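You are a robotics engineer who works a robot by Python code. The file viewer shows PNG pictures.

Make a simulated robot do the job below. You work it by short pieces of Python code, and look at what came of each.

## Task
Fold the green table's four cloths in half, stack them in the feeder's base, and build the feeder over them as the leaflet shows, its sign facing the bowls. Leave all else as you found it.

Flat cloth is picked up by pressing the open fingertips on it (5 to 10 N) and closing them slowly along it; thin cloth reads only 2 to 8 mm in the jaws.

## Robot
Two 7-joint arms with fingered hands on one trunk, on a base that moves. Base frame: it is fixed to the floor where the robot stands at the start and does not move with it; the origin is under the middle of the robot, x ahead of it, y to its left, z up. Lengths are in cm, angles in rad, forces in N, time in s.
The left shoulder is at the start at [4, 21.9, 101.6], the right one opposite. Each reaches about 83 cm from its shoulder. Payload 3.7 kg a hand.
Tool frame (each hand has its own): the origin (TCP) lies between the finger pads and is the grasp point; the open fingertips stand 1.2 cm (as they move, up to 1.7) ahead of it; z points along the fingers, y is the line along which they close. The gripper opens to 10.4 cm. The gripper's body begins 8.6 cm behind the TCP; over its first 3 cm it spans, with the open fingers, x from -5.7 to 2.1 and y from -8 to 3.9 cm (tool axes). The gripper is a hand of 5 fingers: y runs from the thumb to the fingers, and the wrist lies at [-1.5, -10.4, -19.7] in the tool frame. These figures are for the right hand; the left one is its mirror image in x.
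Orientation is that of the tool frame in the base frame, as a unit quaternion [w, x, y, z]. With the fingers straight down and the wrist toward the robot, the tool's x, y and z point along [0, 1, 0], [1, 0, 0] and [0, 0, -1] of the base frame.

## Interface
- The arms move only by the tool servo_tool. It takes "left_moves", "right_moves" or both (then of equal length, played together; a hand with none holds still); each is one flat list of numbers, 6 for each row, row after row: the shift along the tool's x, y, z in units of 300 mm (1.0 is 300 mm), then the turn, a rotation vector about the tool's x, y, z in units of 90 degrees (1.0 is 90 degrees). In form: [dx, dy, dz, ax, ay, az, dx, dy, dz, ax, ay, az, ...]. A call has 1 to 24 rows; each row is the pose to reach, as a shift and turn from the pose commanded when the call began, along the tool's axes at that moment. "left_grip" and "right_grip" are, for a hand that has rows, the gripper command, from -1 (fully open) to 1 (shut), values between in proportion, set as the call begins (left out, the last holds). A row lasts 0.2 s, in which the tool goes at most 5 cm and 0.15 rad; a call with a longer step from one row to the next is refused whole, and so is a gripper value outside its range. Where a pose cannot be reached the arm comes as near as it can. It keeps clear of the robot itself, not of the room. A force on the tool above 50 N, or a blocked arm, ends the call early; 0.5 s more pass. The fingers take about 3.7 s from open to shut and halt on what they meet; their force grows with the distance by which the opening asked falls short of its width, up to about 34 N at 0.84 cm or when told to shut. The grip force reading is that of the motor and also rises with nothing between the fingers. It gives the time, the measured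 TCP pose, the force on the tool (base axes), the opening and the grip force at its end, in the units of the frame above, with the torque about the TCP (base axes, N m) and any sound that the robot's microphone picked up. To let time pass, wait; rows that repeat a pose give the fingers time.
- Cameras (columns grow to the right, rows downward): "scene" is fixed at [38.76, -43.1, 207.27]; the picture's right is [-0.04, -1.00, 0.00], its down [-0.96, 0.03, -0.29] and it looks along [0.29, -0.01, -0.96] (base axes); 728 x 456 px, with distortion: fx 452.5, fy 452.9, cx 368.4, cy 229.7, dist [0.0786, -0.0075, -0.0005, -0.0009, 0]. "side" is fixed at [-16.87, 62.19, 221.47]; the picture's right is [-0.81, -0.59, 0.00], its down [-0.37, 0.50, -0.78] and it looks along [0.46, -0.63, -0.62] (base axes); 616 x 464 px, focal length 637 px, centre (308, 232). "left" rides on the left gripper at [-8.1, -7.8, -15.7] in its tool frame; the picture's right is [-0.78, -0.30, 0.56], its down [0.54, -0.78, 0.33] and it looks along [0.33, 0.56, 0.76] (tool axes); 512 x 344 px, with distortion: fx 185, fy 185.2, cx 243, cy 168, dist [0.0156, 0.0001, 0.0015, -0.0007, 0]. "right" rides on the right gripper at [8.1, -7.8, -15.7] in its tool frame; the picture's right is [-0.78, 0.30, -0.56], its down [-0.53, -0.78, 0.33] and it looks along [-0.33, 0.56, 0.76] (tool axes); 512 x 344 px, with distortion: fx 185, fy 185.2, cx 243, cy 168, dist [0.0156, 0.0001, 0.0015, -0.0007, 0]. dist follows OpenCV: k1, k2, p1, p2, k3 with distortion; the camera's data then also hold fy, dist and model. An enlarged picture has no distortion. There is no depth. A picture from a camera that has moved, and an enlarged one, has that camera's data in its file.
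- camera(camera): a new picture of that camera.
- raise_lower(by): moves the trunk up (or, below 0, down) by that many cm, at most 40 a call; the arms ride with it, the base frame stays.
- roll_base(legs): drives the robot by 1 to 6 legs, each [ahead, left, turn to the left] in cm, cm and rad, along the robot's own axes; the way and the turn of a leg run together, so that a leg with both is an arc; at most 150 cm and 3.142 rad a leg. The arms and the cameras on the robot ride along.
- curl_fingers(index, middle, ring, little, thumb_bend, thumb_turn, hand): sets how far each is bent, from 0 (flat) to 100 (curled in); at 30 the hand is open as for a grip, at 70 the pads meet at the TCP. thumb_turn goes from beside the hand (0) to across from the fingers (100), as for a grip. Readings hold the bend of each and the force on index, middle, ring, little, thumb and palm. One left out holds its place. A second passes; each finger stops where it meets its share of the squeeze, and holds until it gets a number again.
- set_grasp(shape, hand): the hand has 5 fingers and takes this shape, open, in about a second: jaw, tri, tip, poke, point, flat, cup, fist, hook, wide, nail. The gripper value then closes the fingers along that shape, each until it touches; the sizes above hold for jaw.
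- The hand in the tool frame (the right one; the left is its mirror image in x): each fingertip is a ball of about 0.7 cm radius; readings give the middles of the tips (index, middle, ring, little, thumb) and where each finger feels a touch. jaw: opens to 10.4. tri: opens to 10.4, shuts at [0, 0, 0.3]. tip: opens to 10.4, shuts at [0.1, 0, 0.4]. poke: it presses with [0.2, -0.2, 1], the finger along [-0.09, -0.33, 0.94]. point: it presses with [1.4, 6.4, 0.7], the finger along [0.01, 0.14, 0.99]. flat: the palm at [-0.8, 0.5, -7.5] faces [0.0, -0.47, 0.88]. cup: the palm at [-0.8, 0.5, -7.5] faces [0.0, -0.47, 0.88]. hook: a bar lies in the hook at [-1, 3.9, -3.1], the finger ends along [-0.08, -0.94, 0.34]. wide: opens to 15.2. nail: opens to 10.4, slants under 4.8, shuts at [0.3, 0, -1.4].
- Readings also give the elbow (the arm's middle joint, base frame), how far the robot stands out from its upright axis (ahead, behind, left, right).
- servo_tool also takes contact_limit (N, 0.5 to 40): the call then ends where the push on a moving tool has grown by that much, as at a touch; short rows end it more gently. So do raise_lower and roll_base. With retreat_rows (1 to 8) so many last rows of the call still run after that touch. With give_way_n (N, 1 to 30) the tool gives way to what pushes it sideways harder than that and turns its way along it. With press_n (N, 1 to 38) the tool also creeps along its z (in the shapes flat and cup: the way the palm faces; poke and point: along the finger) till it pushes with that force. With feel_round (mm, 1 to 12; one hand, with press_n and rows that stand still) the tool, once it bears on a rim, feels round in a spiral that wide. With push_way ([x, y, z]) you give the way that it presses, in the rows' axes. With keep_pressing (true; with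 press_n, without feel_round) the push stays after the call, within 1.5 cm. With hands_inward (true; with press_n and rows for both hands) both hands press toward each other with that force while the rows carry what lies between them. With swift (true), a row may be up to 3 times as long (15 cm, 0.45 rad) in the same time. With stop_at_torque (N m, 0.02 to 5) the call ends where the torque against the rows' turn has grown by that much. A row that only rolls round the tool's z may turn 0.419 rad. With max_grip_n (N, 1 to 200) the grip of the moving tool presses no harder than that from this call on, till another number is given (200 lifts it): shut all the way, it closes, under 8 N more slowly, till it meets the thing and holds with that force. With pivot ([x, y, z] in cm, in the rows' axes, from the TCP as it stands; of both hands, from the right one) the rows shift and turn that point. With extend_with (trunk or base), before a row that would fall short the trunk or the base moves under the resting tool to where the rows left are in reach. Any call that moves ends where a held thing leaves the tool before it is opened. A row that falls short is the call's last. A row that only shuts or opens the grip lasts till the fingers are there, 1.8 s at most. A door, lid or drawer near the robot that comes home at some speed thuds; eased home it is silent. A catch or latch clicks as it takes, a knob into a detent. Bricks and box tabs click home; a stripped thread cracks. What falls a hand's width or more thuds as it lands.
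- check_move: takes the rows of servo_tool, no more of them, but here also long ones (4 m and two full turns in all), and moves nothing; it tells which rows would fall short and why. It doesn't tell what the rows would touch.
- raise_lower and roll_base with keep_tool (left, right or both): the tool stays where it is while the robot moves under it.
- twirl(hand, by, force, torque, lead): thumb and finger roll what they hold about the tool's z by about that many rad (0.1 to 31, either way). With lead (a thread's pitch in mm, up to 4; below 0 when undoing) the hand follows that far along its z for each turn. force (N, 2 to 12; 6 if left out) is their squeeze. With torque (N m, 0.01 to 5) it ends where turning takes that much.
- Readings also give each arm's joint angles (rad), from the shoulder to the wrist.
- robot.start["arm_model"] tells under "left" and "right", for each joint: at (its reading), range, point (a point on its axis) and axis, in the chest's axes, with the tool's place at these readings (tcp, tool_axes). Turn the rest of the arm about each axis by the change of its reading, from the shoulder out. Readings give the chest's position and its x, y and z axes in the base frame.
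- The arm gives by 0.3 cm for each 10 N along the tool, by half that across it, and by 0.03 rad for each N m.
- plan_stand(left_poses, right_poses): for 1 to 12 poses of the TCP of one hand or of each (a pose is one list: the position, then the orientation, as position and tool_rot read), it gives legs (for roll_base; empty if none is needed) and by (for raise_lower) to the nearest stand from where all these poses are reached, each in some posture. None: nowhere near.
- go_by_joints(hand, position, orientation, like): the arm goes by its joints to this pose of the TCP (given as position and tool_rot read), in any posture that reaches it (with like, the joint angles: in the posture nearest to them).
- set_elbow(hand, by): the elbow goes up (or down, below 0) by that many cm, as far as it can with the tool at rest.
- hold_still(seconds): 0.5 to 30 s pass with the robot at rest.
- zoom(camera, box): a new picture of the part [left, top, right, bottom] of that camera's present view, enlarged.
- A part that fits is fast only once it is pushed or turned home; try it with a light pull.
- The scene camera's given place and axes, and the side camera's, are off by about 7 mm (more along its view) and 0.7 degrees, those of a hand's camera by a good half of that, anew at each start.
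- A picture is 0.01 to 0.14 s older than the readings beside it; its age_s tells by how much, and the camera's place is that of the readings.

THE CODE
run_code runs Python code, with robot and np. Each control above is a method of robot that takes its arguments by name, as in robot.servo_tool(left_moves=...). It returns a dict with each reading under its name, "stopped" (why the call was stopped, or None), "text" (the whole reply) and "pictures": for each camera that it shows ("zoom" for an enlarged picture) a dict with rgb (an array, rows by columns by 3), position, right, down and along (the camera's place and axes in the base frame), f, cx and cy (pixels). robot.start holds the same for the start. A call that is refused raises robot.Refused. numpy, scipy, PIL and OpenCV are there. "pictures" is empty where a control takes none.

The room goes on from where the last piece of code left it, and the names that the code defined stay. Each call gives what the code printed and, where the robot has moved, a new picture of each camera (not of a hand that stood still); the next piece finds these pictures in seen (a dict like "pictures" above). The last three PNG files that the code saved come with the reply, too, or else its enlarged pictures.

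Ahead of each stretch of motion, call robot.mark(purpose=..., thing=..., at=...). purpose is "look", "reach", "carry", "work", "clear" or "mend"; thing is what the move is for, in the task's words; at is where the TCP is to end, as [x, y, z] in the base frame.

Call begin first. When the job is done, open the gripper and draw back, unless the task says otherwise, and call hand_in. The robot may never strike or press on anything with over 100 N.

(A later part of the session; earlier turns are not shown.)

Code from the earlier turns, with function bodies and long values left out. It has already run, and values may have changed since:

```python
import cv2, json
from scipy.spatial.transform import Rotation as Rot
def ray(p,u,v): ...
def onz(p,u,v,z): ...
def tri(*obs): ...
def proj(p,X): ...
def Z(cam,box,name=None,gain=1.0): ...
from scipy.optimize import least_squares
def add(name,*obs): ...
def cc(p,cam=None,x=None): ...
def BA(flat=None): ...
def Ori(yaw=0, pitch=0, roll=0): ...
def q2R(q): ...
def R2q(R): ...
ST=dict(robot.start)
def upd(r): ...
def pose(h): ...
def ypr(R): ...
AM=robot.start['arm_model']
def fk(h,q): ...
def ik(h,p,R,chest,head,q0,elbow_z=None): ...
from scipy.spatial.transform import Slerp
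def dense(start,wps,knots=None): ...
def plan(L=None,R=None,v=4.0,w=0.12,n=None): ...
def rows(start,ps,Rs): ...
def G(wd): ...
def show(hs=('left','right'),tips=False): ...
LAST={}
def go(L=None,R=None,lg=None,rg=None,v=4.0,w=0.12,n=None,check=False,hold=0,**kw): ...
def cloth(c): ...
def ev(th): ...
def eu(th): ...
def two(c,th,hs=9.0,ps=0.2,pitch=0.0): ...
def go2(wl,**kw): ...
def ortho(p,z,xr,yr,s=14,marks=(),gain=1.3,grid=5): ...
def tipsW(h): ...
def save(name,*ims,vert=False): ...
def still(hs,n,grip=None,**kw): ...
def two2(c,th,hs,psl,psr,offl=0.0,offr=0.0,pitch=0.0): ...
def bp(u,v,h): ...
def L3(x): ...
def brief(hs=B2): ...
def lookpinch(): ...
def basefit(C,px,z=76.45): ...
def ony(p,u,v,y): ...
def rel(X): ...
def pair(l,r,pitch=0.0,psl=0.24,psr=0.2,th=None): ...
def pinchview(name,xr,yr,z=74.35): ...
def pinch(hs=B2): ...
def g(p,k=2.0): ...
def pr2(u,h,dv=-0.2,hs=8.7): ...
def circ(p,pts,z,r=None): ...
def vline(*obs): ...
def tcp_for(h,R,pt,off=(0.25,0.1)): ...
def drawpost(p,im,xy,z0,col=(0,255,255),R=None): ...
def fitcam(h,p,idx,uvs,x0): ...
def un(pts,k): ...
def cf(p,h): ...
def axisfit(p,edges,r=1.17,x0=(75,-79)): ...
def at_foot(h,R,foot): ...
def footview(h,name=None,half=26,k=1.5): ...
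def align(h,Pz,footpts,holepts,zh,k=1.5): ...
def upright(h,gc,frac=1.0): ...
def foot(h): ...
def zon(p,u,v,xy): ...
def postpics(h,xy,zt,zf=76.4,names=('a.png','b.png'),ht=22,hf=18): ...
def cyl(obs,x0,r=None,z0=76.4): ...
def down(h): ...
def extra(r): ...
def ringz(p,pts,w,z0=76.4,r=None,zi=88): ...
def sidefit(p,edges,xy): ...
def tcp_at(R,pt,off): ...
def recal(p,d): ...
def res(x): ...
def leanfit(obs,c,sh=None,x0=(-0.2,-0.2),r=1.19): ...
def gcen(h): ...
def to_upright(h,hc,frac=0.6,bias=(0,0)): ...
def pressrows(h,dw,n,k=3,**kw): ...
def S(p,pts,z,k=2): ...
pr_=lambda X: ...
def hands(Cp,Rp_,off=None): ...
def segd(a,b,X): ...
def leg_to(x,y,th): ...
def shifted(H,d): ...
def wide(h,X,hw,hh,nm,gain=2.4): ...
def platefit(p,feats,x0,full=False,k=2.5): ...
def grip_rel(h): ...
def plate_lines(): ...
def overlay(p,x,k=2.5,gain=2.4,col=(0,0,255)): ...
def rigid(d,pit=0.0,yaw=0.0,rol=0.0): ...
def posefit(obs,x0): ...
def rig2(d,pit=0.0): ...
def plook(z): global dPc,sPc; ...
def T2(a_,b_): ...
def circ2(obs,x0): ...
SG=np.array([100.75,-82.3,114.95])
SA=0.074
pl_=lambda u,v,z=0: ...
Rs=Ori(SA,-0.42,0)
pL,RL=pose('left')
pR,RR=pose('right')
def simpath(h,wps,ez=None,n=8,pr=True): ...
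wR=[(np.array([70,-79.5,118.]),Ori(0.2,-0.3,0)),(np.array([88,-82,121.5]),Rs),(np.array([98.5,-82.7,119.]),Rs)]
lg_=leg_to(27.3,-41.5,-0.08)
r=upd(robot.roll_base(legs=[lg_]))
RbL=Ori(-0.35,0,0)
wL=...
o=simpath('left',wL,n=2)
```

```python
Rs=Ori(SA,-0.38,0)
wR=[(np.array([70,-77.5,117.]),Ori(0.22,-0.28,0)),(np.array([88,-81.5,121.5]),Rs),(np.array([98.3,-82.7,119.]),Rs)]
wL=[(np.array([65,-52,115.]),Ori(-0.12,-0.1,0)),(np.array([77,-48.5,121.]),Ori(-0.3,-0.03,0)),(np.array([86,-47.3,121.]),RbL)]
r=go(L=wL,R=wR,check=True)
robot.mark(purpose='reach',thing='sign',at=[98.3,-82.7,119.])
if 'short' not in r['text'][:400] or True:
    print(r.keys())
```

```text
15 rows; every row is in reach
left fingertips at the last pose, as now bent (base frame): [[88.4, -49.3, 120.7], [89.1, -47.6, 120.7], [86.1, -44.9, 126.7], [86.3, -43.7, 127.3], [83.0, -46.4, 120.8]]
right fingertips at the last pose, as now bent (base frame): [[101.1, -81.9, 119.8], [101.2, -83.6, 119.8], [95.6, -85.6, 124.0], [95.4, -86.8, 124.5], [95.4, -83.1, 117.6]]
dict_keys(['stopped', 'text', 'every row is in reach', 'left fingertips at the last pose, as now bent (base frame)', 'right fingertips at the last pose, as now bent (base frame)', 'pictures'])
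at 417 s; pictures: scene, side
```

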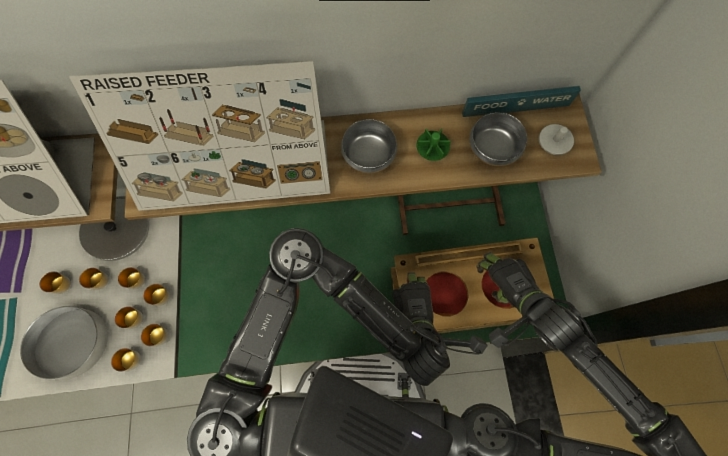

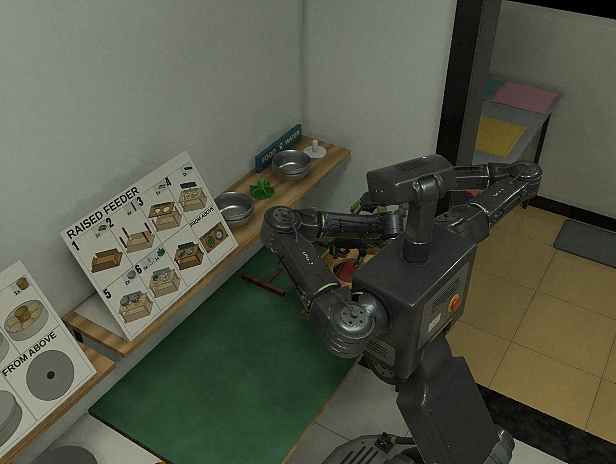

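```python
r=go(L=wL,R=wR,rg=G(3.3),v=4.0);show(tips=True);print(tipsW('right'))
zR=wide('right',SG+[0,0,-2],110,74,'a.png',2.2)
sS=Z('scene',[455,70,595,158],'b.png',1.5);dS=Z('side',[240,105,335,185],'c.png',1.6)
```

```text
t 421.1 stopped None robot [27.01, -41.34, -0.075] chest [27.28, -41.85, 120.07]
left [ 85.95 -47.44 121.03] ypr [-0.351  0.     0.   ] F [-1.1, 0.1, 0.4] T [0.0, -0.13, 0.04] w 4.74 gf 0.1 elbow [62.1, -18.2, 131.59]
   q [1.936, 0.194, -1.45, 1.166, 1.4, -1.393, 0.73] ff [0.1, 0.0, 0.1, 0.1, 0.0, 0.1]
   tips [[-0.95, 2.97, 0.46], [0.95, 3.12, 0.4], [2.51, -0.66, -5.58], [3.63, -0.93, -6.21], [0.03, -3.14, 0.26]]
right [ 98.33 -82.95 119.  ] ypr [ 0.073 -0.38   0.002] F [-0.3, 0.1, 0.3] T [0.0, 0.0, -0.06] w 3.14 gf 0.1 elbow [54.39, -83.11, 121.61]
   q [1.58, 0.625, -0.908, 0.792, 1.171, -1.009, -0.106] ff [0.1, 0.0, 0.0, 0.1, 0.1, 0.0]
   tips [[0.82, 2.35, 0.42], [-0.8, 2.41, 0.48], [-2.43, -0.72, -5.49], [-3.71, -0.84, -6.26], [-0.04, -2.39, 0.18]]
[[100.601 -81.961 119.484]
 [100.798 -83.57  119.448]
 [ 95.81  -85.581 123.826]
 [ 95.508 -86.888 124.494]
 [ 96.186 -83.147 117.945]]
at 421 s; pictures: scene, right, left, side, a.png, b.png, c.png
```

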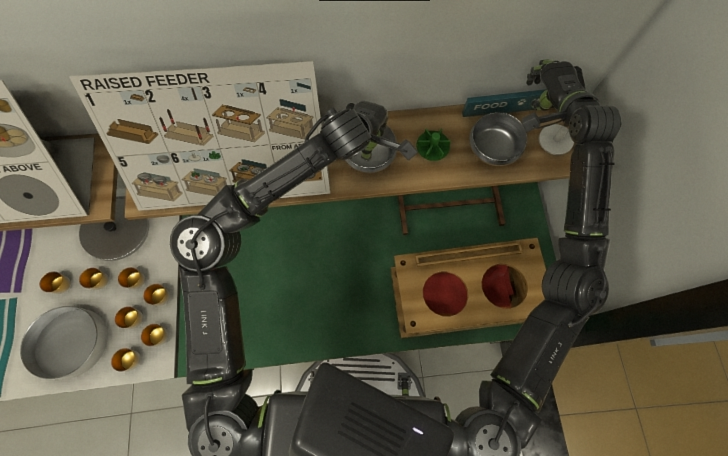

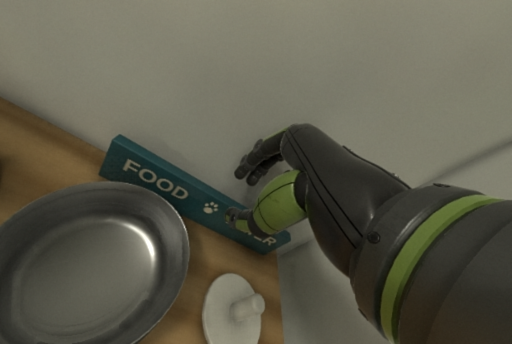

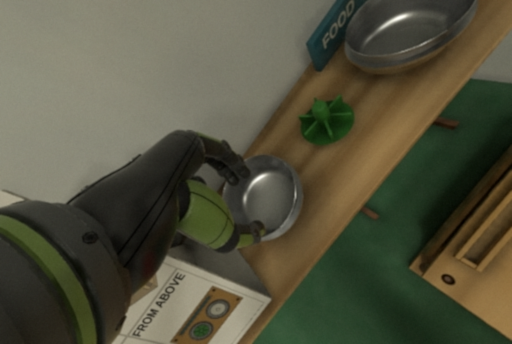

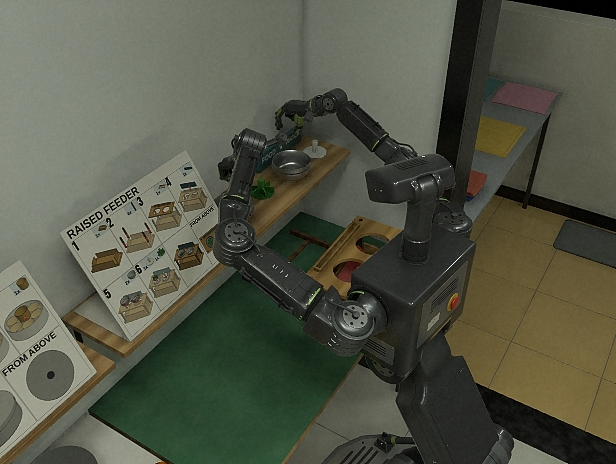

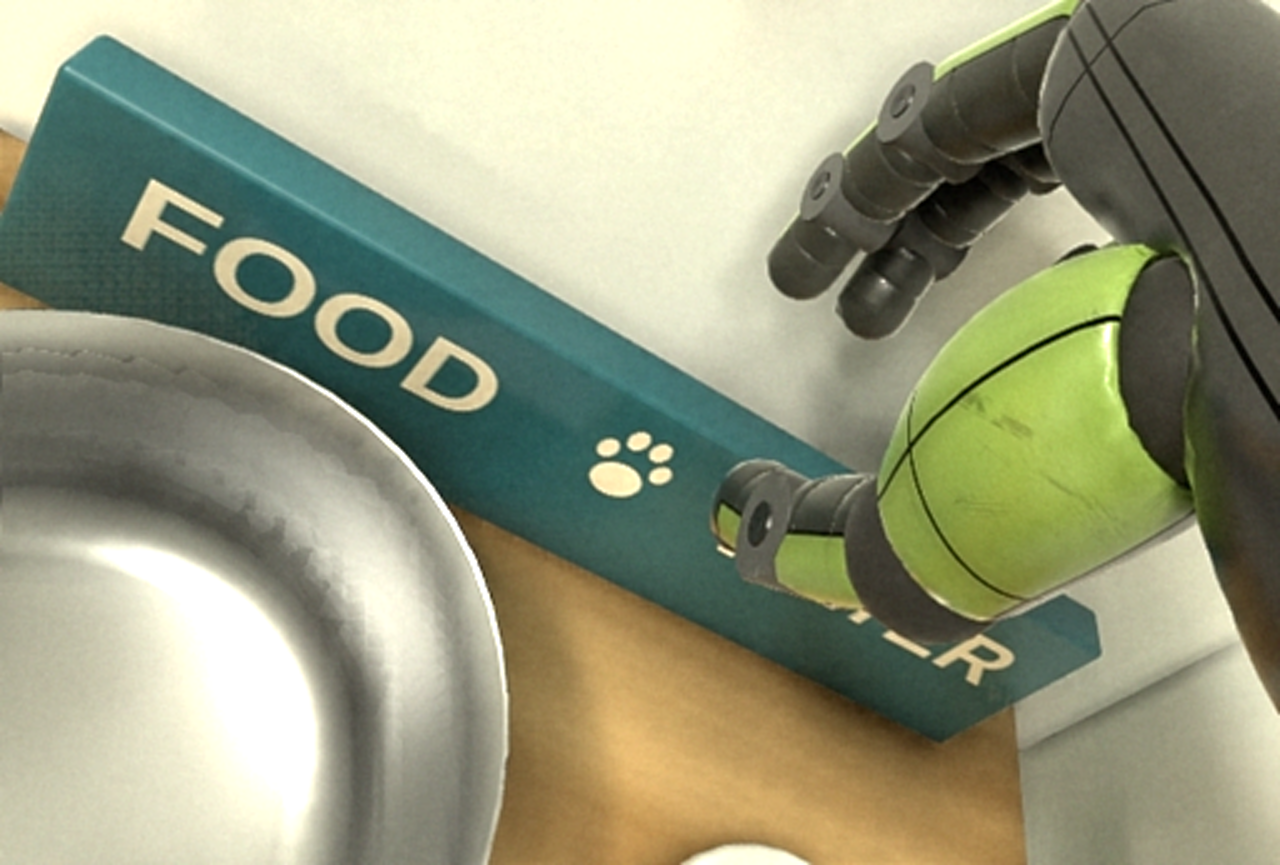

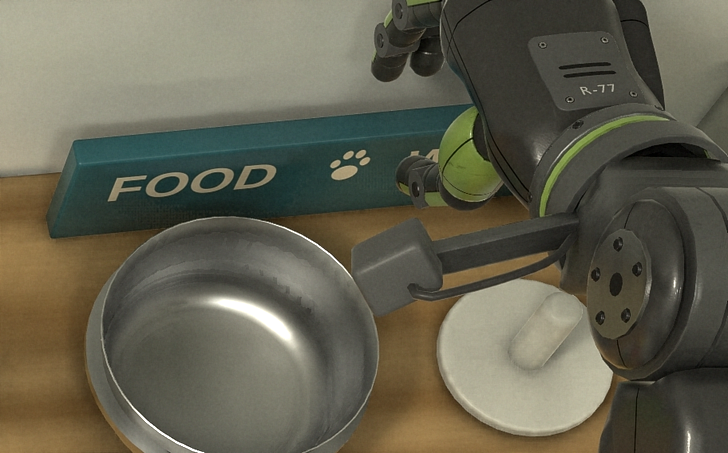

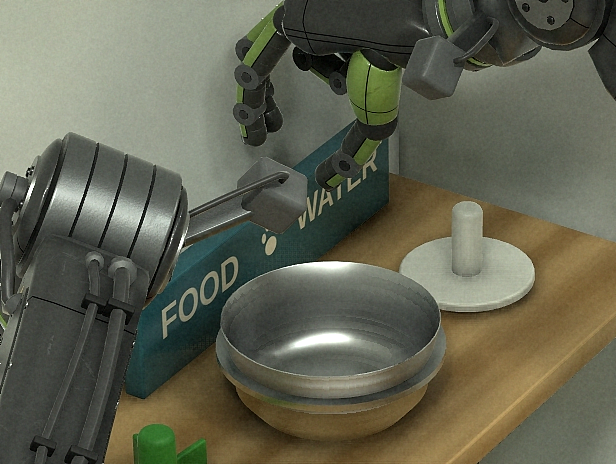

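```python
zR2=wide('right',SG+[0,3,-3],125,84,'a.png',1.8)
for nm,uv,z in [('TNL',(62,68),114.85),('TFL',(105,33),114.85),('TFR',(1098,613),114.85),('TNR',(1100,653),114.85),('BNR',(940,742),108.85)]:
    print(nm,S(zR,[uv],z,2.5)[0])
print(pose('right')[0],zR['position'])
```

```text
TNL [ 98.913 -69.665 114.85 ]
TFL [100.19  -69.542 114.85 ]
TFR [102.331 -95.217 114.85 ]
TNR [101.099 -95.139 114.85 ]
BNR [101.069 -95.2   108.85 ]
[ 98.33 -82.95 119.  ] [ 83.785 -76.237 130.526]
at 421 s; pictures: a.png
```

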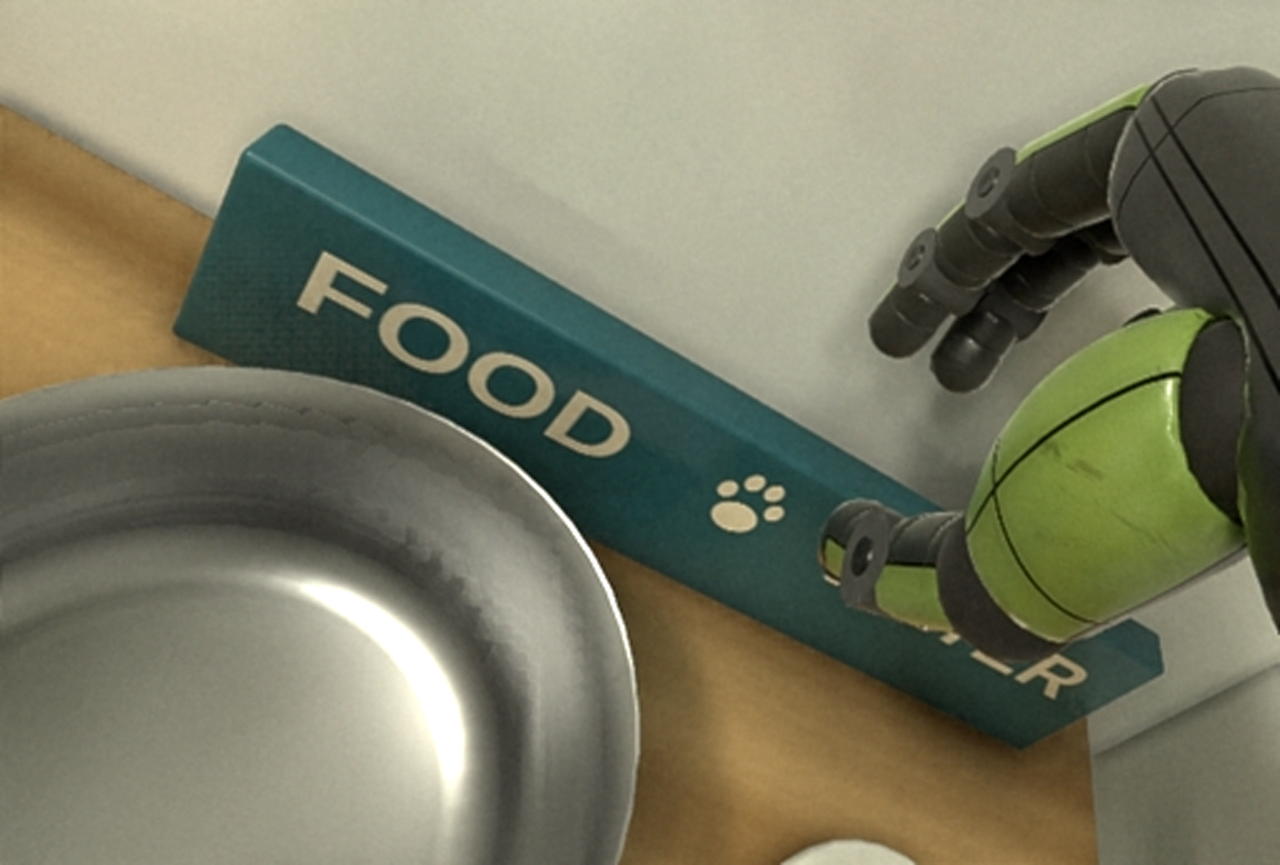

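```python
e=S(zR2,[(5,106),(100,157),(210,218)],108.85,2.5);print(e)
SA=0.084;su=np.array([np.cos(SA),np.sin(SA),0]);sv=np.array([-np.sin(SA),np.cos(SA),0])
SGr=np.array([100.63,-82.39,114.85])
print((e-SGr)@su, (S(zR2,[(173,330),(1022,749)],108.85,2.5)-SGr)@su,(S(zR2,[(173,330),(1022,749)],108.85,2.5)-SGr)@sv)
def signpts(x):
    # x: top centre (3), rotvec relative (yaw,pitch,roll)
    Rr=Rot.from_euler('ZYX',x[3:6])
    d={'TNL':(-.625,12.8,0),'TFL':(.625,12.8,0),'TFR':(.625,-12.8,0),'TNR':(-.625,-12.8,0),'BNL':(-.625,12.8,-6),'BNR':(-.625,-12.8,-6),'BFL':(.625,12.8,-6),'BFR':(.625,-12.8,-6)}
    return {k:x[:3]+Rr.apply(v) for k,v in d.items()}
def signfit(obs,x0,pr=True):
    def res(x):
        P=signpts(x);r=[]
        for p,k,d,w in obs:
            for n,uv in d.items(): r+=list(w*(proj(p,P[n])[0]-un(uv,k)))
        return np.array(r)
    s=least_squares(res,x0)
    if pr: print(np.round(s.x,3),'res',np.round(s.fun,1))
    return s.x
xs=signfit([(zR2,2.5,{'TNL':(243,152),'TFL':(283,121),'TFR':(1161,634),'TNR':(1165,670),'BNR':(1022,749),'BNL':(172,330)},1)],np.array([*SGr,SA,0,0]))
```

```text
[[101.914 -63.402 108.85 ]
 [102.086 -65.456 108.85 ]
 [102.247 -68.041 108.85 ]]
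[2.872 2.872 2.816] [-0.545 -0.614] [ 12.873 -12.834]
[100.579 -82.353 114.929   0.084  -0.006  -0.001] res [ 0.3 -0.5 -0.5 -0.1 -0.5 -0.4  0.3  0.8  0.  -0.4  0.3  0.6]
at 421 s; pictures: none, as the robot has not moved
```

```python
SGr=np.array([100.6,-82.36,114.9]);Rs=Ori(SA,-0.38,0)
tg=SGr-0.22*su;tg[2]=113.3
robot.mark(purpose='reach',thing='sign',at=[float(x) for x in tg])
r=go(R=[(tg+[0,0,3.9],Rs)],rg=G(2.5),v=1.0,max_grip_n=14);show(('right',),True);print((tipsW('right')-SGr)@su)
zR=wide('right',SGr+[0,0,0],70,47,'a.png',1.8)
dS=Z('side',[262,108,312,146],'c.png',1.8)
```

```text
t 422.5 stopped None robot [26.99, -41.35, -0.075] chest [27.02, -41.83, 120.08]
right [100.13 -82.49 117.5 ] ypr [ 0.08  -0.393  0.004] F [-8.4, -1.1, 2.6] T [0.06, -0.42, -0.08] w 2.37 gf 0.2 elbow [55.79, -81.11, 121.61]
   q [1.58, 0.548, -0.894, 0.649, 1.185, -0.942, -0.195] ff [0.0, 8.0, 0.0, 0.0, 0.0, 0.1]
   tips [[0.72, 1.95, 0.46], [-0.89, 1.68, 0.41], [-2.43, -0.72, -5.49], [-3.71, -0.84, -6.26], [0.02, -1.98, 0.31]]
[ 1.5    1.227 -3.254 -3.663 -2.189]
at 422 s; pictures: scene, right, side, a.png, c.png
```

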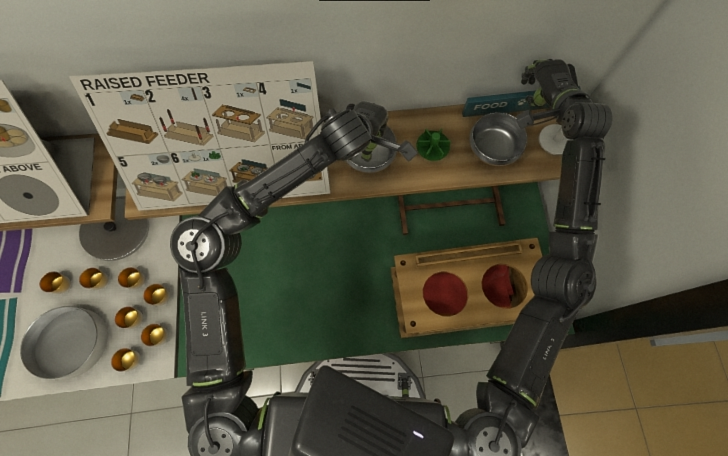

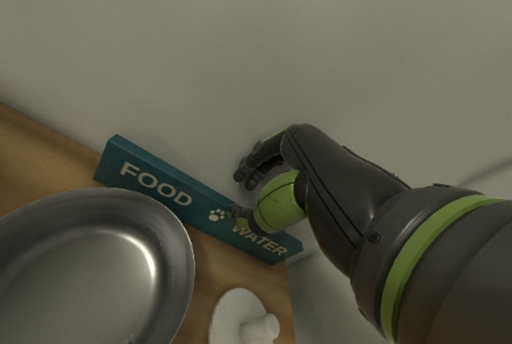

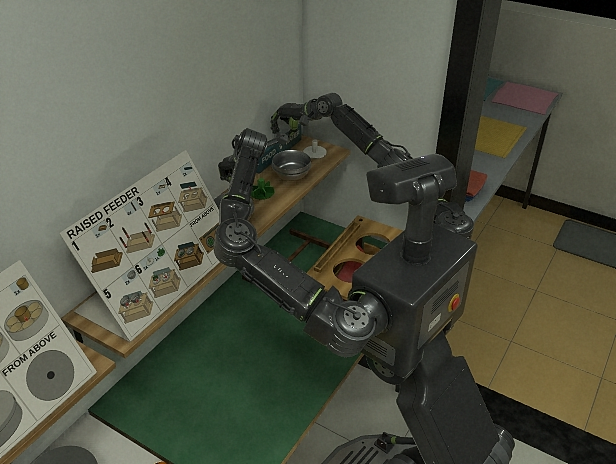

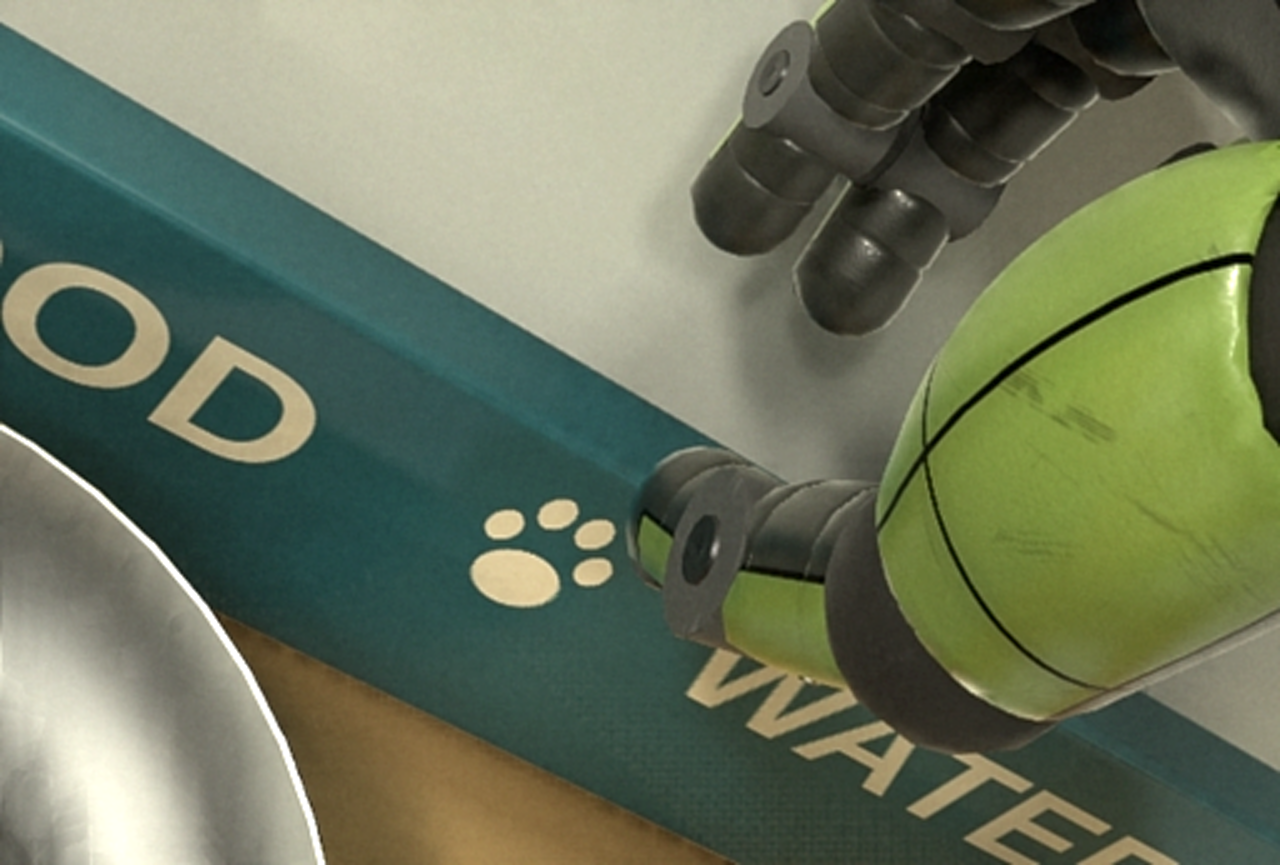

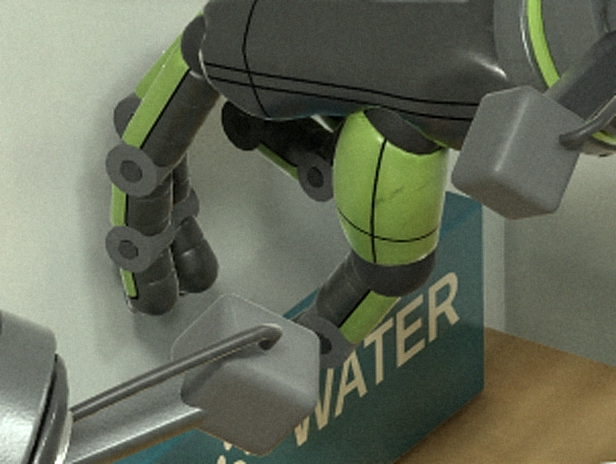

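```python
print(LAST['r']['text'][:2500])
p,R=pose('right');print((p-SGr)@su,(p-SGr)@sv)
xs2=signfit([(zR2,2.5,{'TNL':(243,152),'TFL':(283,121),'TFR':(1161,634),'TNR':(1165,670),'BNR':(1022,749),'BNL':(172,330)},1)],xs)
zR3=wide('right',SGr+[0,3,-3],125,84,'a.png',1.8)
```

```text
time_s: 422.5
left_position: [85.82, -47.48, 121.1]
left_tool_rot: [0.001, 0.82, 0.572, 0.0]
left_wrist_force: [-0.6, 0.1, 0.2]
left_wrist_torque: [0.0, -0.07, 0.02]
left_width: 4.74
left_grip_force: 0.1
left_shape: tri
left_bend: [52.0, 52.0, 95.0, 96.0, 51.0, 100.0]
left_finger forces: [0.1, 0.0, 0.0, 0.1, 0.0, 0.1]
left_fingertips: [[-0.95, 2.97, 0.46], [0.95, 3.12, 0.4], [2.51, -0.66, -5.58], [3.63, -0.93, -6.21], [0.03, -3.14, 0.26]]
left_joint angles: [1.934, 0.192, -1.452, 1.157, 1.4, -1.391, 0.724]
left_elbow: [62.09, -18.3, 131.48]
right_position: [100.13, -82.49, 117.5]
right_tool_rot: [0.131, 0.665, 0.721, 0.145]
right_wrist_force: [-8.4, -1.1, 2.6]
right_wrist_torque: [0.06, -0.42, -0.08]
right_width: 2.37
right_grip_force: 0.2
right_shape: tri
right_bend: [61.0, 62.0, 95.0, 96.0, 60.0, 100.0]
right_finger forces: [0.0, 8.0, 0.0, 0.0, 0.0, 0.1]
right_fingertips: [[0.72, 1.95, 0.46], [-0.89, 1.68, 0.41], [-2.43, -0.72, -5.49], [-3.71, -0.84, -6.26], [0.02, -1.98, 0.31]]
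right_touch: [-, [-0.84, 5.19, -2.8], -, -, -]
right_joint angles: [1.58, 0.548, -0.894, 0.649, 1.185, -0.942, -0.195]
right_elbow: [55.79, -81.11, 121.61]
right joints allow a turn about the tool's z of: [1.222, -0.175]
trunk travel left (down, up): [-43.8, 3.4]
robot x, y, heading: [26.99, -41.35, -0.075]
stands out: [81.0, 32.0, 33.0, 45.0]
chest position: [27.02, -41.83, 120.08]
chest axes: [[0.997, -0.0769, -0.0015], [0.0769, 0.997, 0.0015], [0.0014, -0.0016, 1.0]]
-0.4792499773786561 -0.09010804171967857
[100.579 -82.353 114.929   0.084  -0.006  -0.001] res [ 0.3 -0.5 -0.5 -0.1 -0.5 -0.4  0.3  0.8  0.  -0.4  0.3  0.6]
at 422 s; pictures: a.png
```

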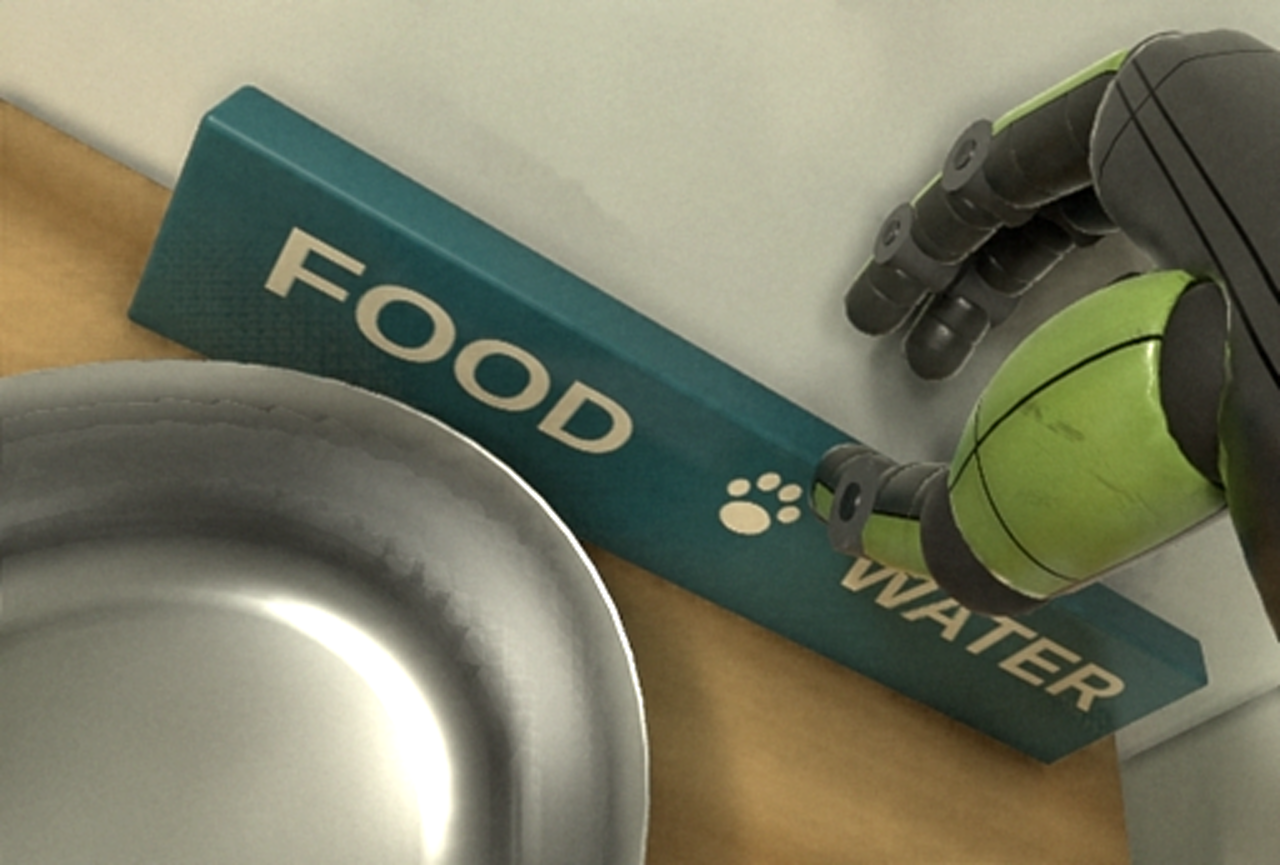

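```python
dS2=cc(dS,'side');p,R=pose('right')
zR=cf(Z('right',[215,150,335,230]),'right');save('a.png',cv2.resize(g(zR,2.0),None,fx=2,fy=2,interpolation=cv2.INTER_CUBIC))
# overlay candidate thumb chain (tool frame) on side and scene zooms
sS=cc(Z('scene',[500,60,580,110]),'scene')
cand=np.array([[0,-1.98,0.31],[0,-3.2,-0.8],[0,-4.2,-3.2],[0,-3.2,-6],[0,-2.5,-8]])
def ov(pic,pts,k=1.8):
    im=g(pic,k).copy()
    for u,v in proj(pic,pts): cv2.circle(im,(int(round(u)),int(round(v))),3,(255,0,0),-1)
    return im
off=np.array([0.4,0.3,0.12])
save('b.png',ov(dS2,p+off+R.apply(cand)));save('c.png',ov(sS,p+off+R.apply(cand)))
print(proj(zR,p+R.apply(cand))*2)
```

```text
[[162.239 520.116]
 [179.047 605.9  ]
 [280.328 676.373]
 [506.824 533.869]
 [704.779 410.792]]
at 422 s; pictures: a.png, b.png, c.png
```

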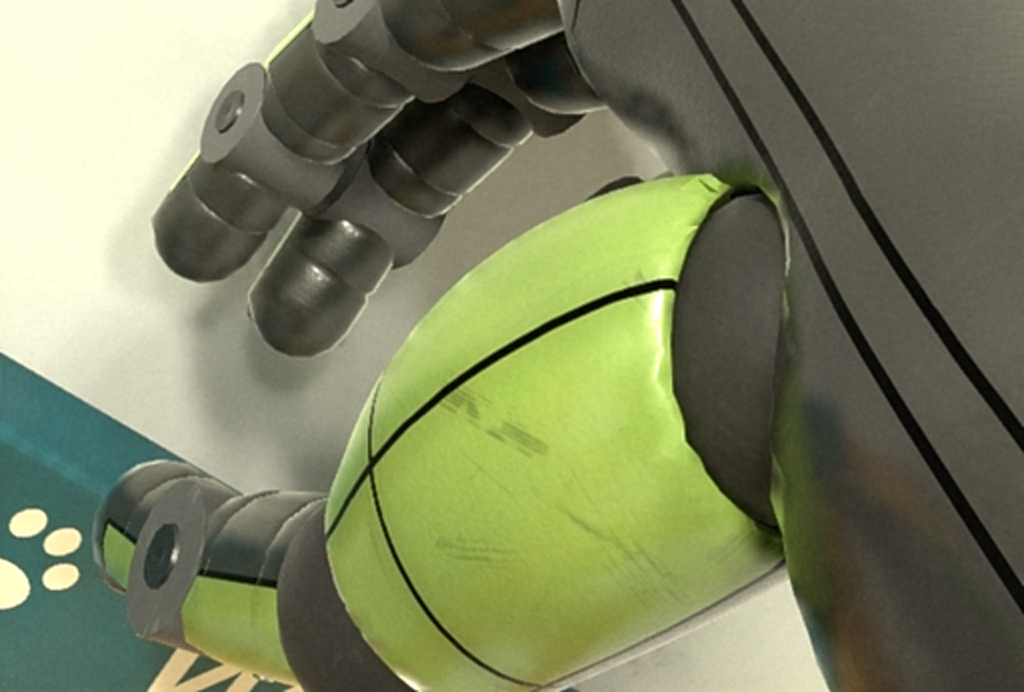

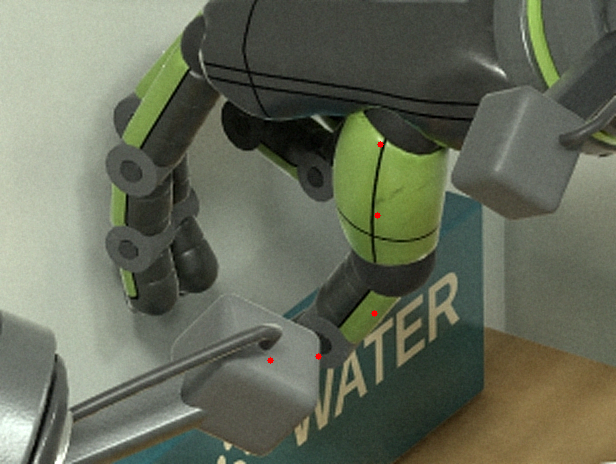

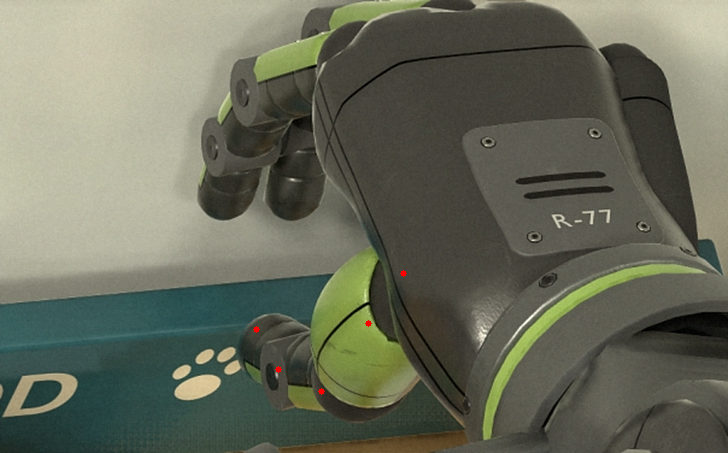

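```python
Rs=Ori(SA,-0.5,0)
t1=SGr-0.66*su;t1[2]=116.9
r=go(R=[(t1,Ori(SA-0.004,-0.513,0.004))],v=1.0,w=0.06);show(('right',),True);p,R=pose('right');print((p-SGr)@su,(p-SGr)@sv,(tipsW('right')-SGr)@su)
tg=SGr-0.40*su;tg[2]=113.05
if np.linalg.norm(ST['right_wrist_force'])<2 and abs((p-tg)@su)<0.2:
    r=go(R=[(np.array([*tg[:2],116.0]),Rs),(tg,Rs)],v=0.8,contact_limit=2.5);show(('right',),True);p,R=pose('right');print((p-SGr)@su,(p-SGr)@sv,(tipsW('right')-SGr)@su,tipsW('right')[:,2])
zR=wide('right',SGr+[0,0,0],70,47,'a.png',1.8)
dS=Z('side',[262,108,312,146],'c.png',1.8)
```

```text
t 424.0 stopped None robot [27.01, -41.34, -0.075] chest [27.29, -41.85, 119.99]
right [100.04 -82.27 116.68] ypr [ 0.08  -0.498  0.   ] F [-0.2, -0.1, 0.2] T [0.02, 0.01, -0.05] w 2.58 gf 0.0 elbow [53.81, -83.9, 119.0]
   q [1.485, 0.66, -0.93, 0.876, 1.182, -0.817, -0.07] ff [0.1, 0.0, 0.0, 0.0, 0.0, 0.0]
   tips [[0.72, 1.95, 0.46], [-0.86, 2.04, 0.33], [-2.43, -0.72, -5.49], [-3.71, -0.84, -6.26], [0.02, -1.98, 0.31]]
-0.5504743688505677 0.13666736713113453 [ 1.385  1.396 -3.814 -4.292 -2.142]
t 426.6 stopped None robot [27.01, -41.34, -0.075] chest [27.29, -41.85, 119.99]
right [100.24 -82.36 113.01] ypr [ 0.088 -0.506 -0.002] F [-0.3, 0.0, 0.4] T [0.01, 0.03, -0.06] w 2.58 gf 0.1 elbow [53.29, -84.21, 116.89]
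   q [1.401, 0.674, -0.915, 0.901, 1.187, -0.749, -0.087] ff [0.0, 0.1, 0.0, 0.0, 0.0, 0.0]
   tips [[0.72, 1.95, 0.46], [-0.86, 2.04, 0.33], [-2.43, -0.72, -5.49], [-3.71, -0.84, -6.26], [0.02, -1.98, 0.31]]
-0.35873066663141256 0.030204450304250646 [ 1.567  1.588 -3.643 -4.118 -1.94 ] [113.552 113.713 117.467 118.085 111.779]
at 427 s; pictures: scene, right, side, a.png, c.png
```

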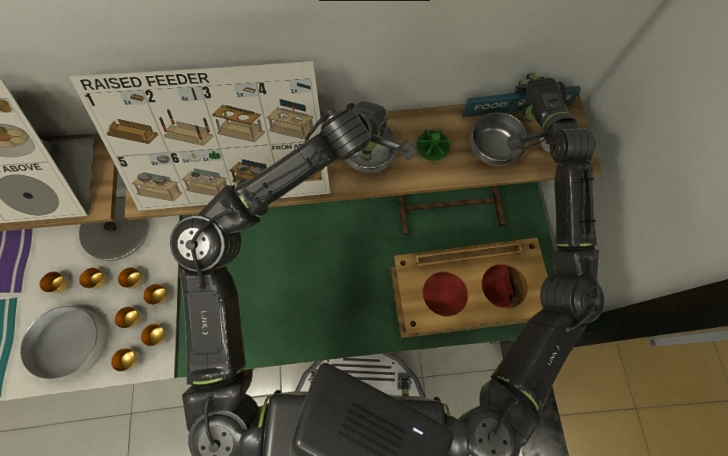

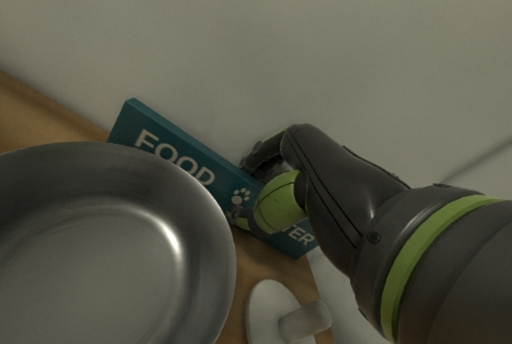

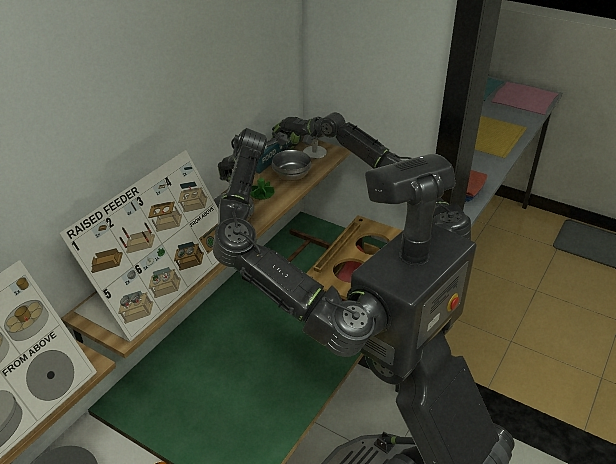

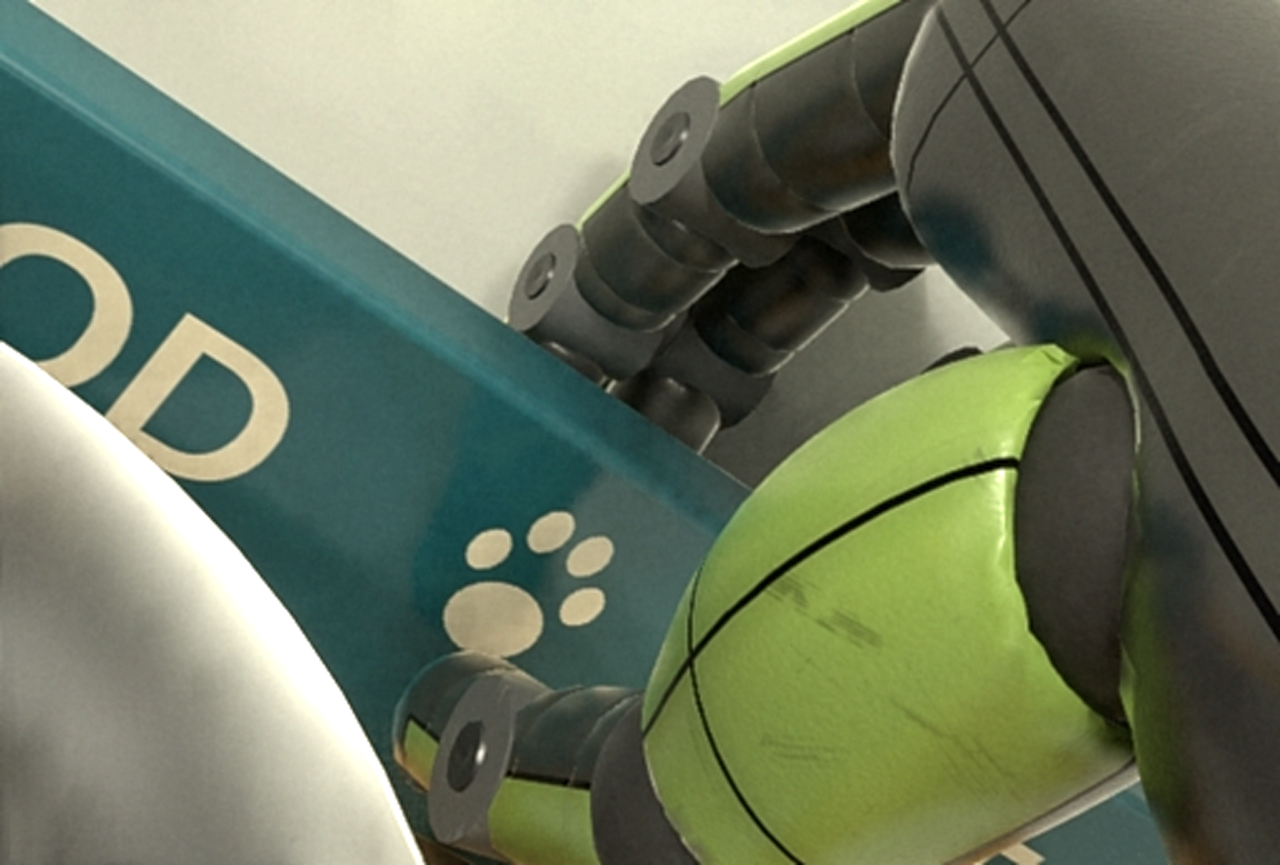

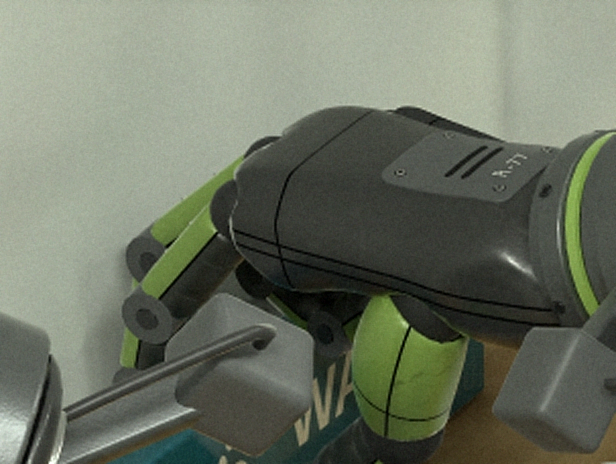

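```python
r=still(['right'],5,grip=1.0,max_grip_n=14);show(('right',),True);print(ST['right_touch'])
zR=wide('right',SGr+[0,3,-3],125,84,'a.png',2.2)
sS=Z('scene',[455,70,595,158],'b.png',1.5)
```

```text
t 428.7 stopped None robot [27.01, -41.34, -0.075] chest [27.31, -41.86, 119.99]
right [100.19 -82.34 113.  ] ypr [ 0.091 -0.504  0.   ] F [-0.2, -0.1, 0.3] T [0.03, 0.03, -0.05] w 0.75 gf 14.3 elbow [53.2, -84.31, 116.9]
   q [1.4, 0.677, -0.916, 0.906, 1.183, -0.749, -0.082] ff [6.7, 5.5, 0.0, 0.1, 12.4, 0.1]
   tips [[0.92, 0.89, 0.52], [-0.92, 0.97, 0.48], [-2.46, -0.53, -6.49], [-3.64, -0.58, -6.93], [-0.03, -1.45, 0.32]]
[[0.96, 0.52, 0.38], [-0.94, 0.5, 0.37], None, None, [0.02, -0.91, 0.43]]
at 429 s; pictures: scene, right, side, a.png, b.png
```

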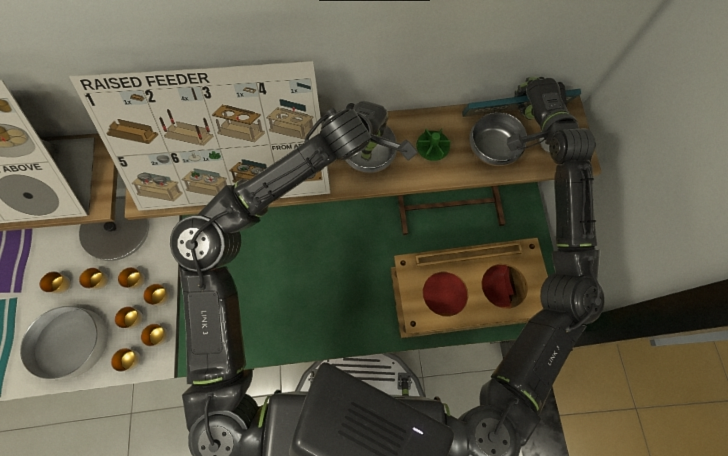

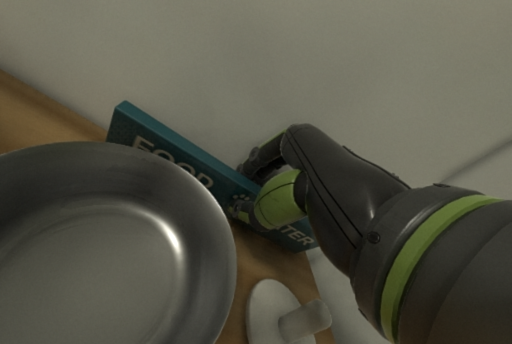

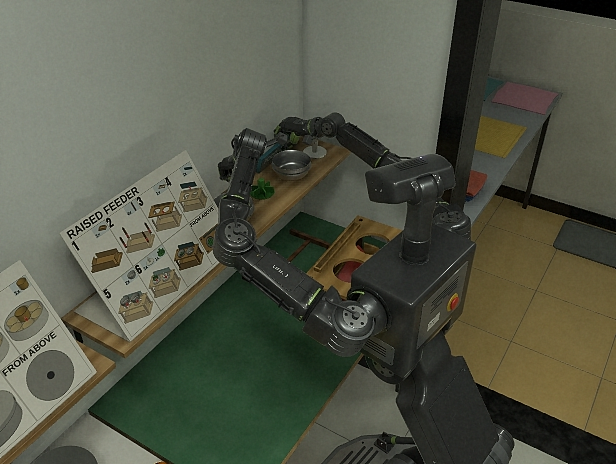

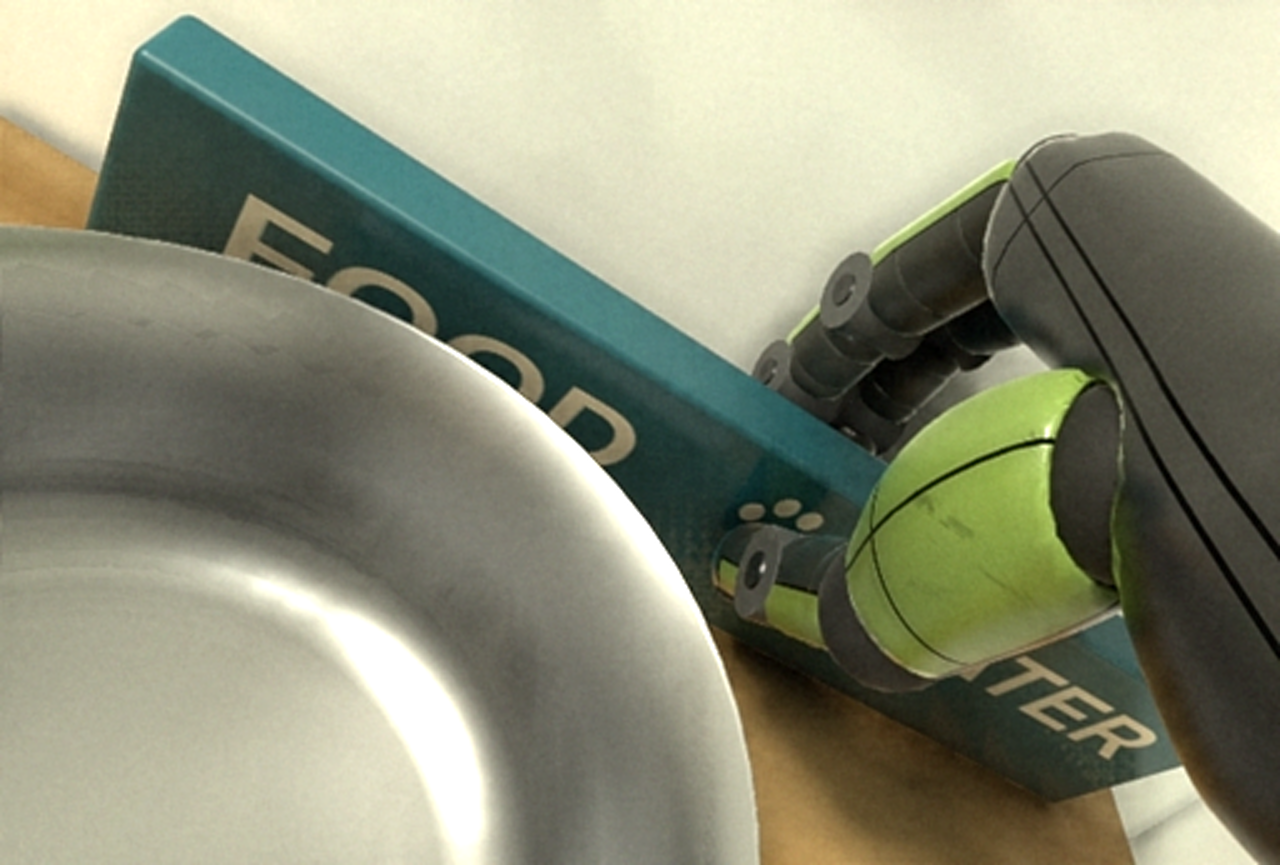

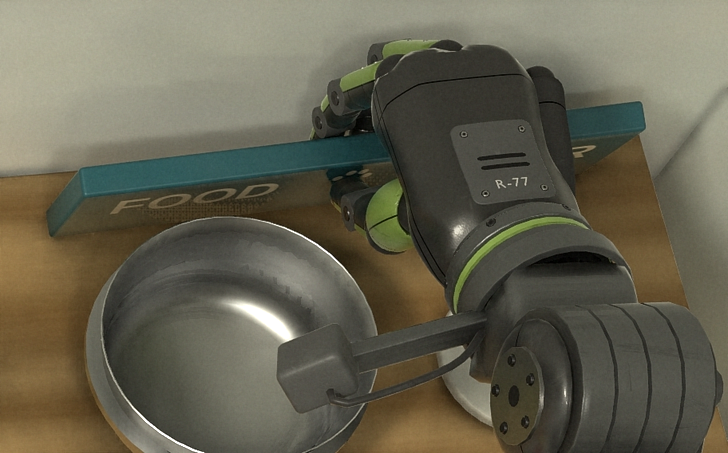

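```python
robot.mark(purpose='carry',thing='sign',at=[69.3,-71.9,95.0])
p,R=pose('right')
r=go(R=[(p+[-0.3,0,2.5],R),(np.array([98.3,-82.3,118.0]),Ori(SA,-0.42,0)),(np.array([95.,-81.5,122.]),Ori(SA,-0.33,0))],v=2.0,w=0.06);show(('right',),True);print(ST['right_touch'])
p,R=pose('right')
zR=wide('right',p+[0,3,-1],125,84,'a.png',2.2)
```

```text
t 430.8 stopped None robot [27.01, -41.34, -0.075] chest [27.3, -41.86, 119.99]
right [ 95.06 -81.5  122.06] ypr [ 0.077 -0.328  0.   ] F [-0.4, -0.1, -1.1] T [0.02, -0.01, -0.05] w 0.75 gf 14.5 elbow [53.19, -84.39, 122.72]
   q [1.63, 0.681, -0.934, 0.946, 1.164, -1.155, 0.007] ff [6.7, 5.6, 0.0, 0.0, 12.4, 0.0]
   tips [[0.92, 0.89, 0.52], [-0.92, 0.97, 0.48], [-2.47, -0.37, -6.61], [-3.75, -0.63, -7.12], [-0.03, -1.45, 0.32]]
[[0.95, 0.57, 0.28], [-0.88, 0.54, 0.33], None, None, [0.02, -1.0, 0.35]]
at 431 s; pictures: scene, right, side, a.png
```

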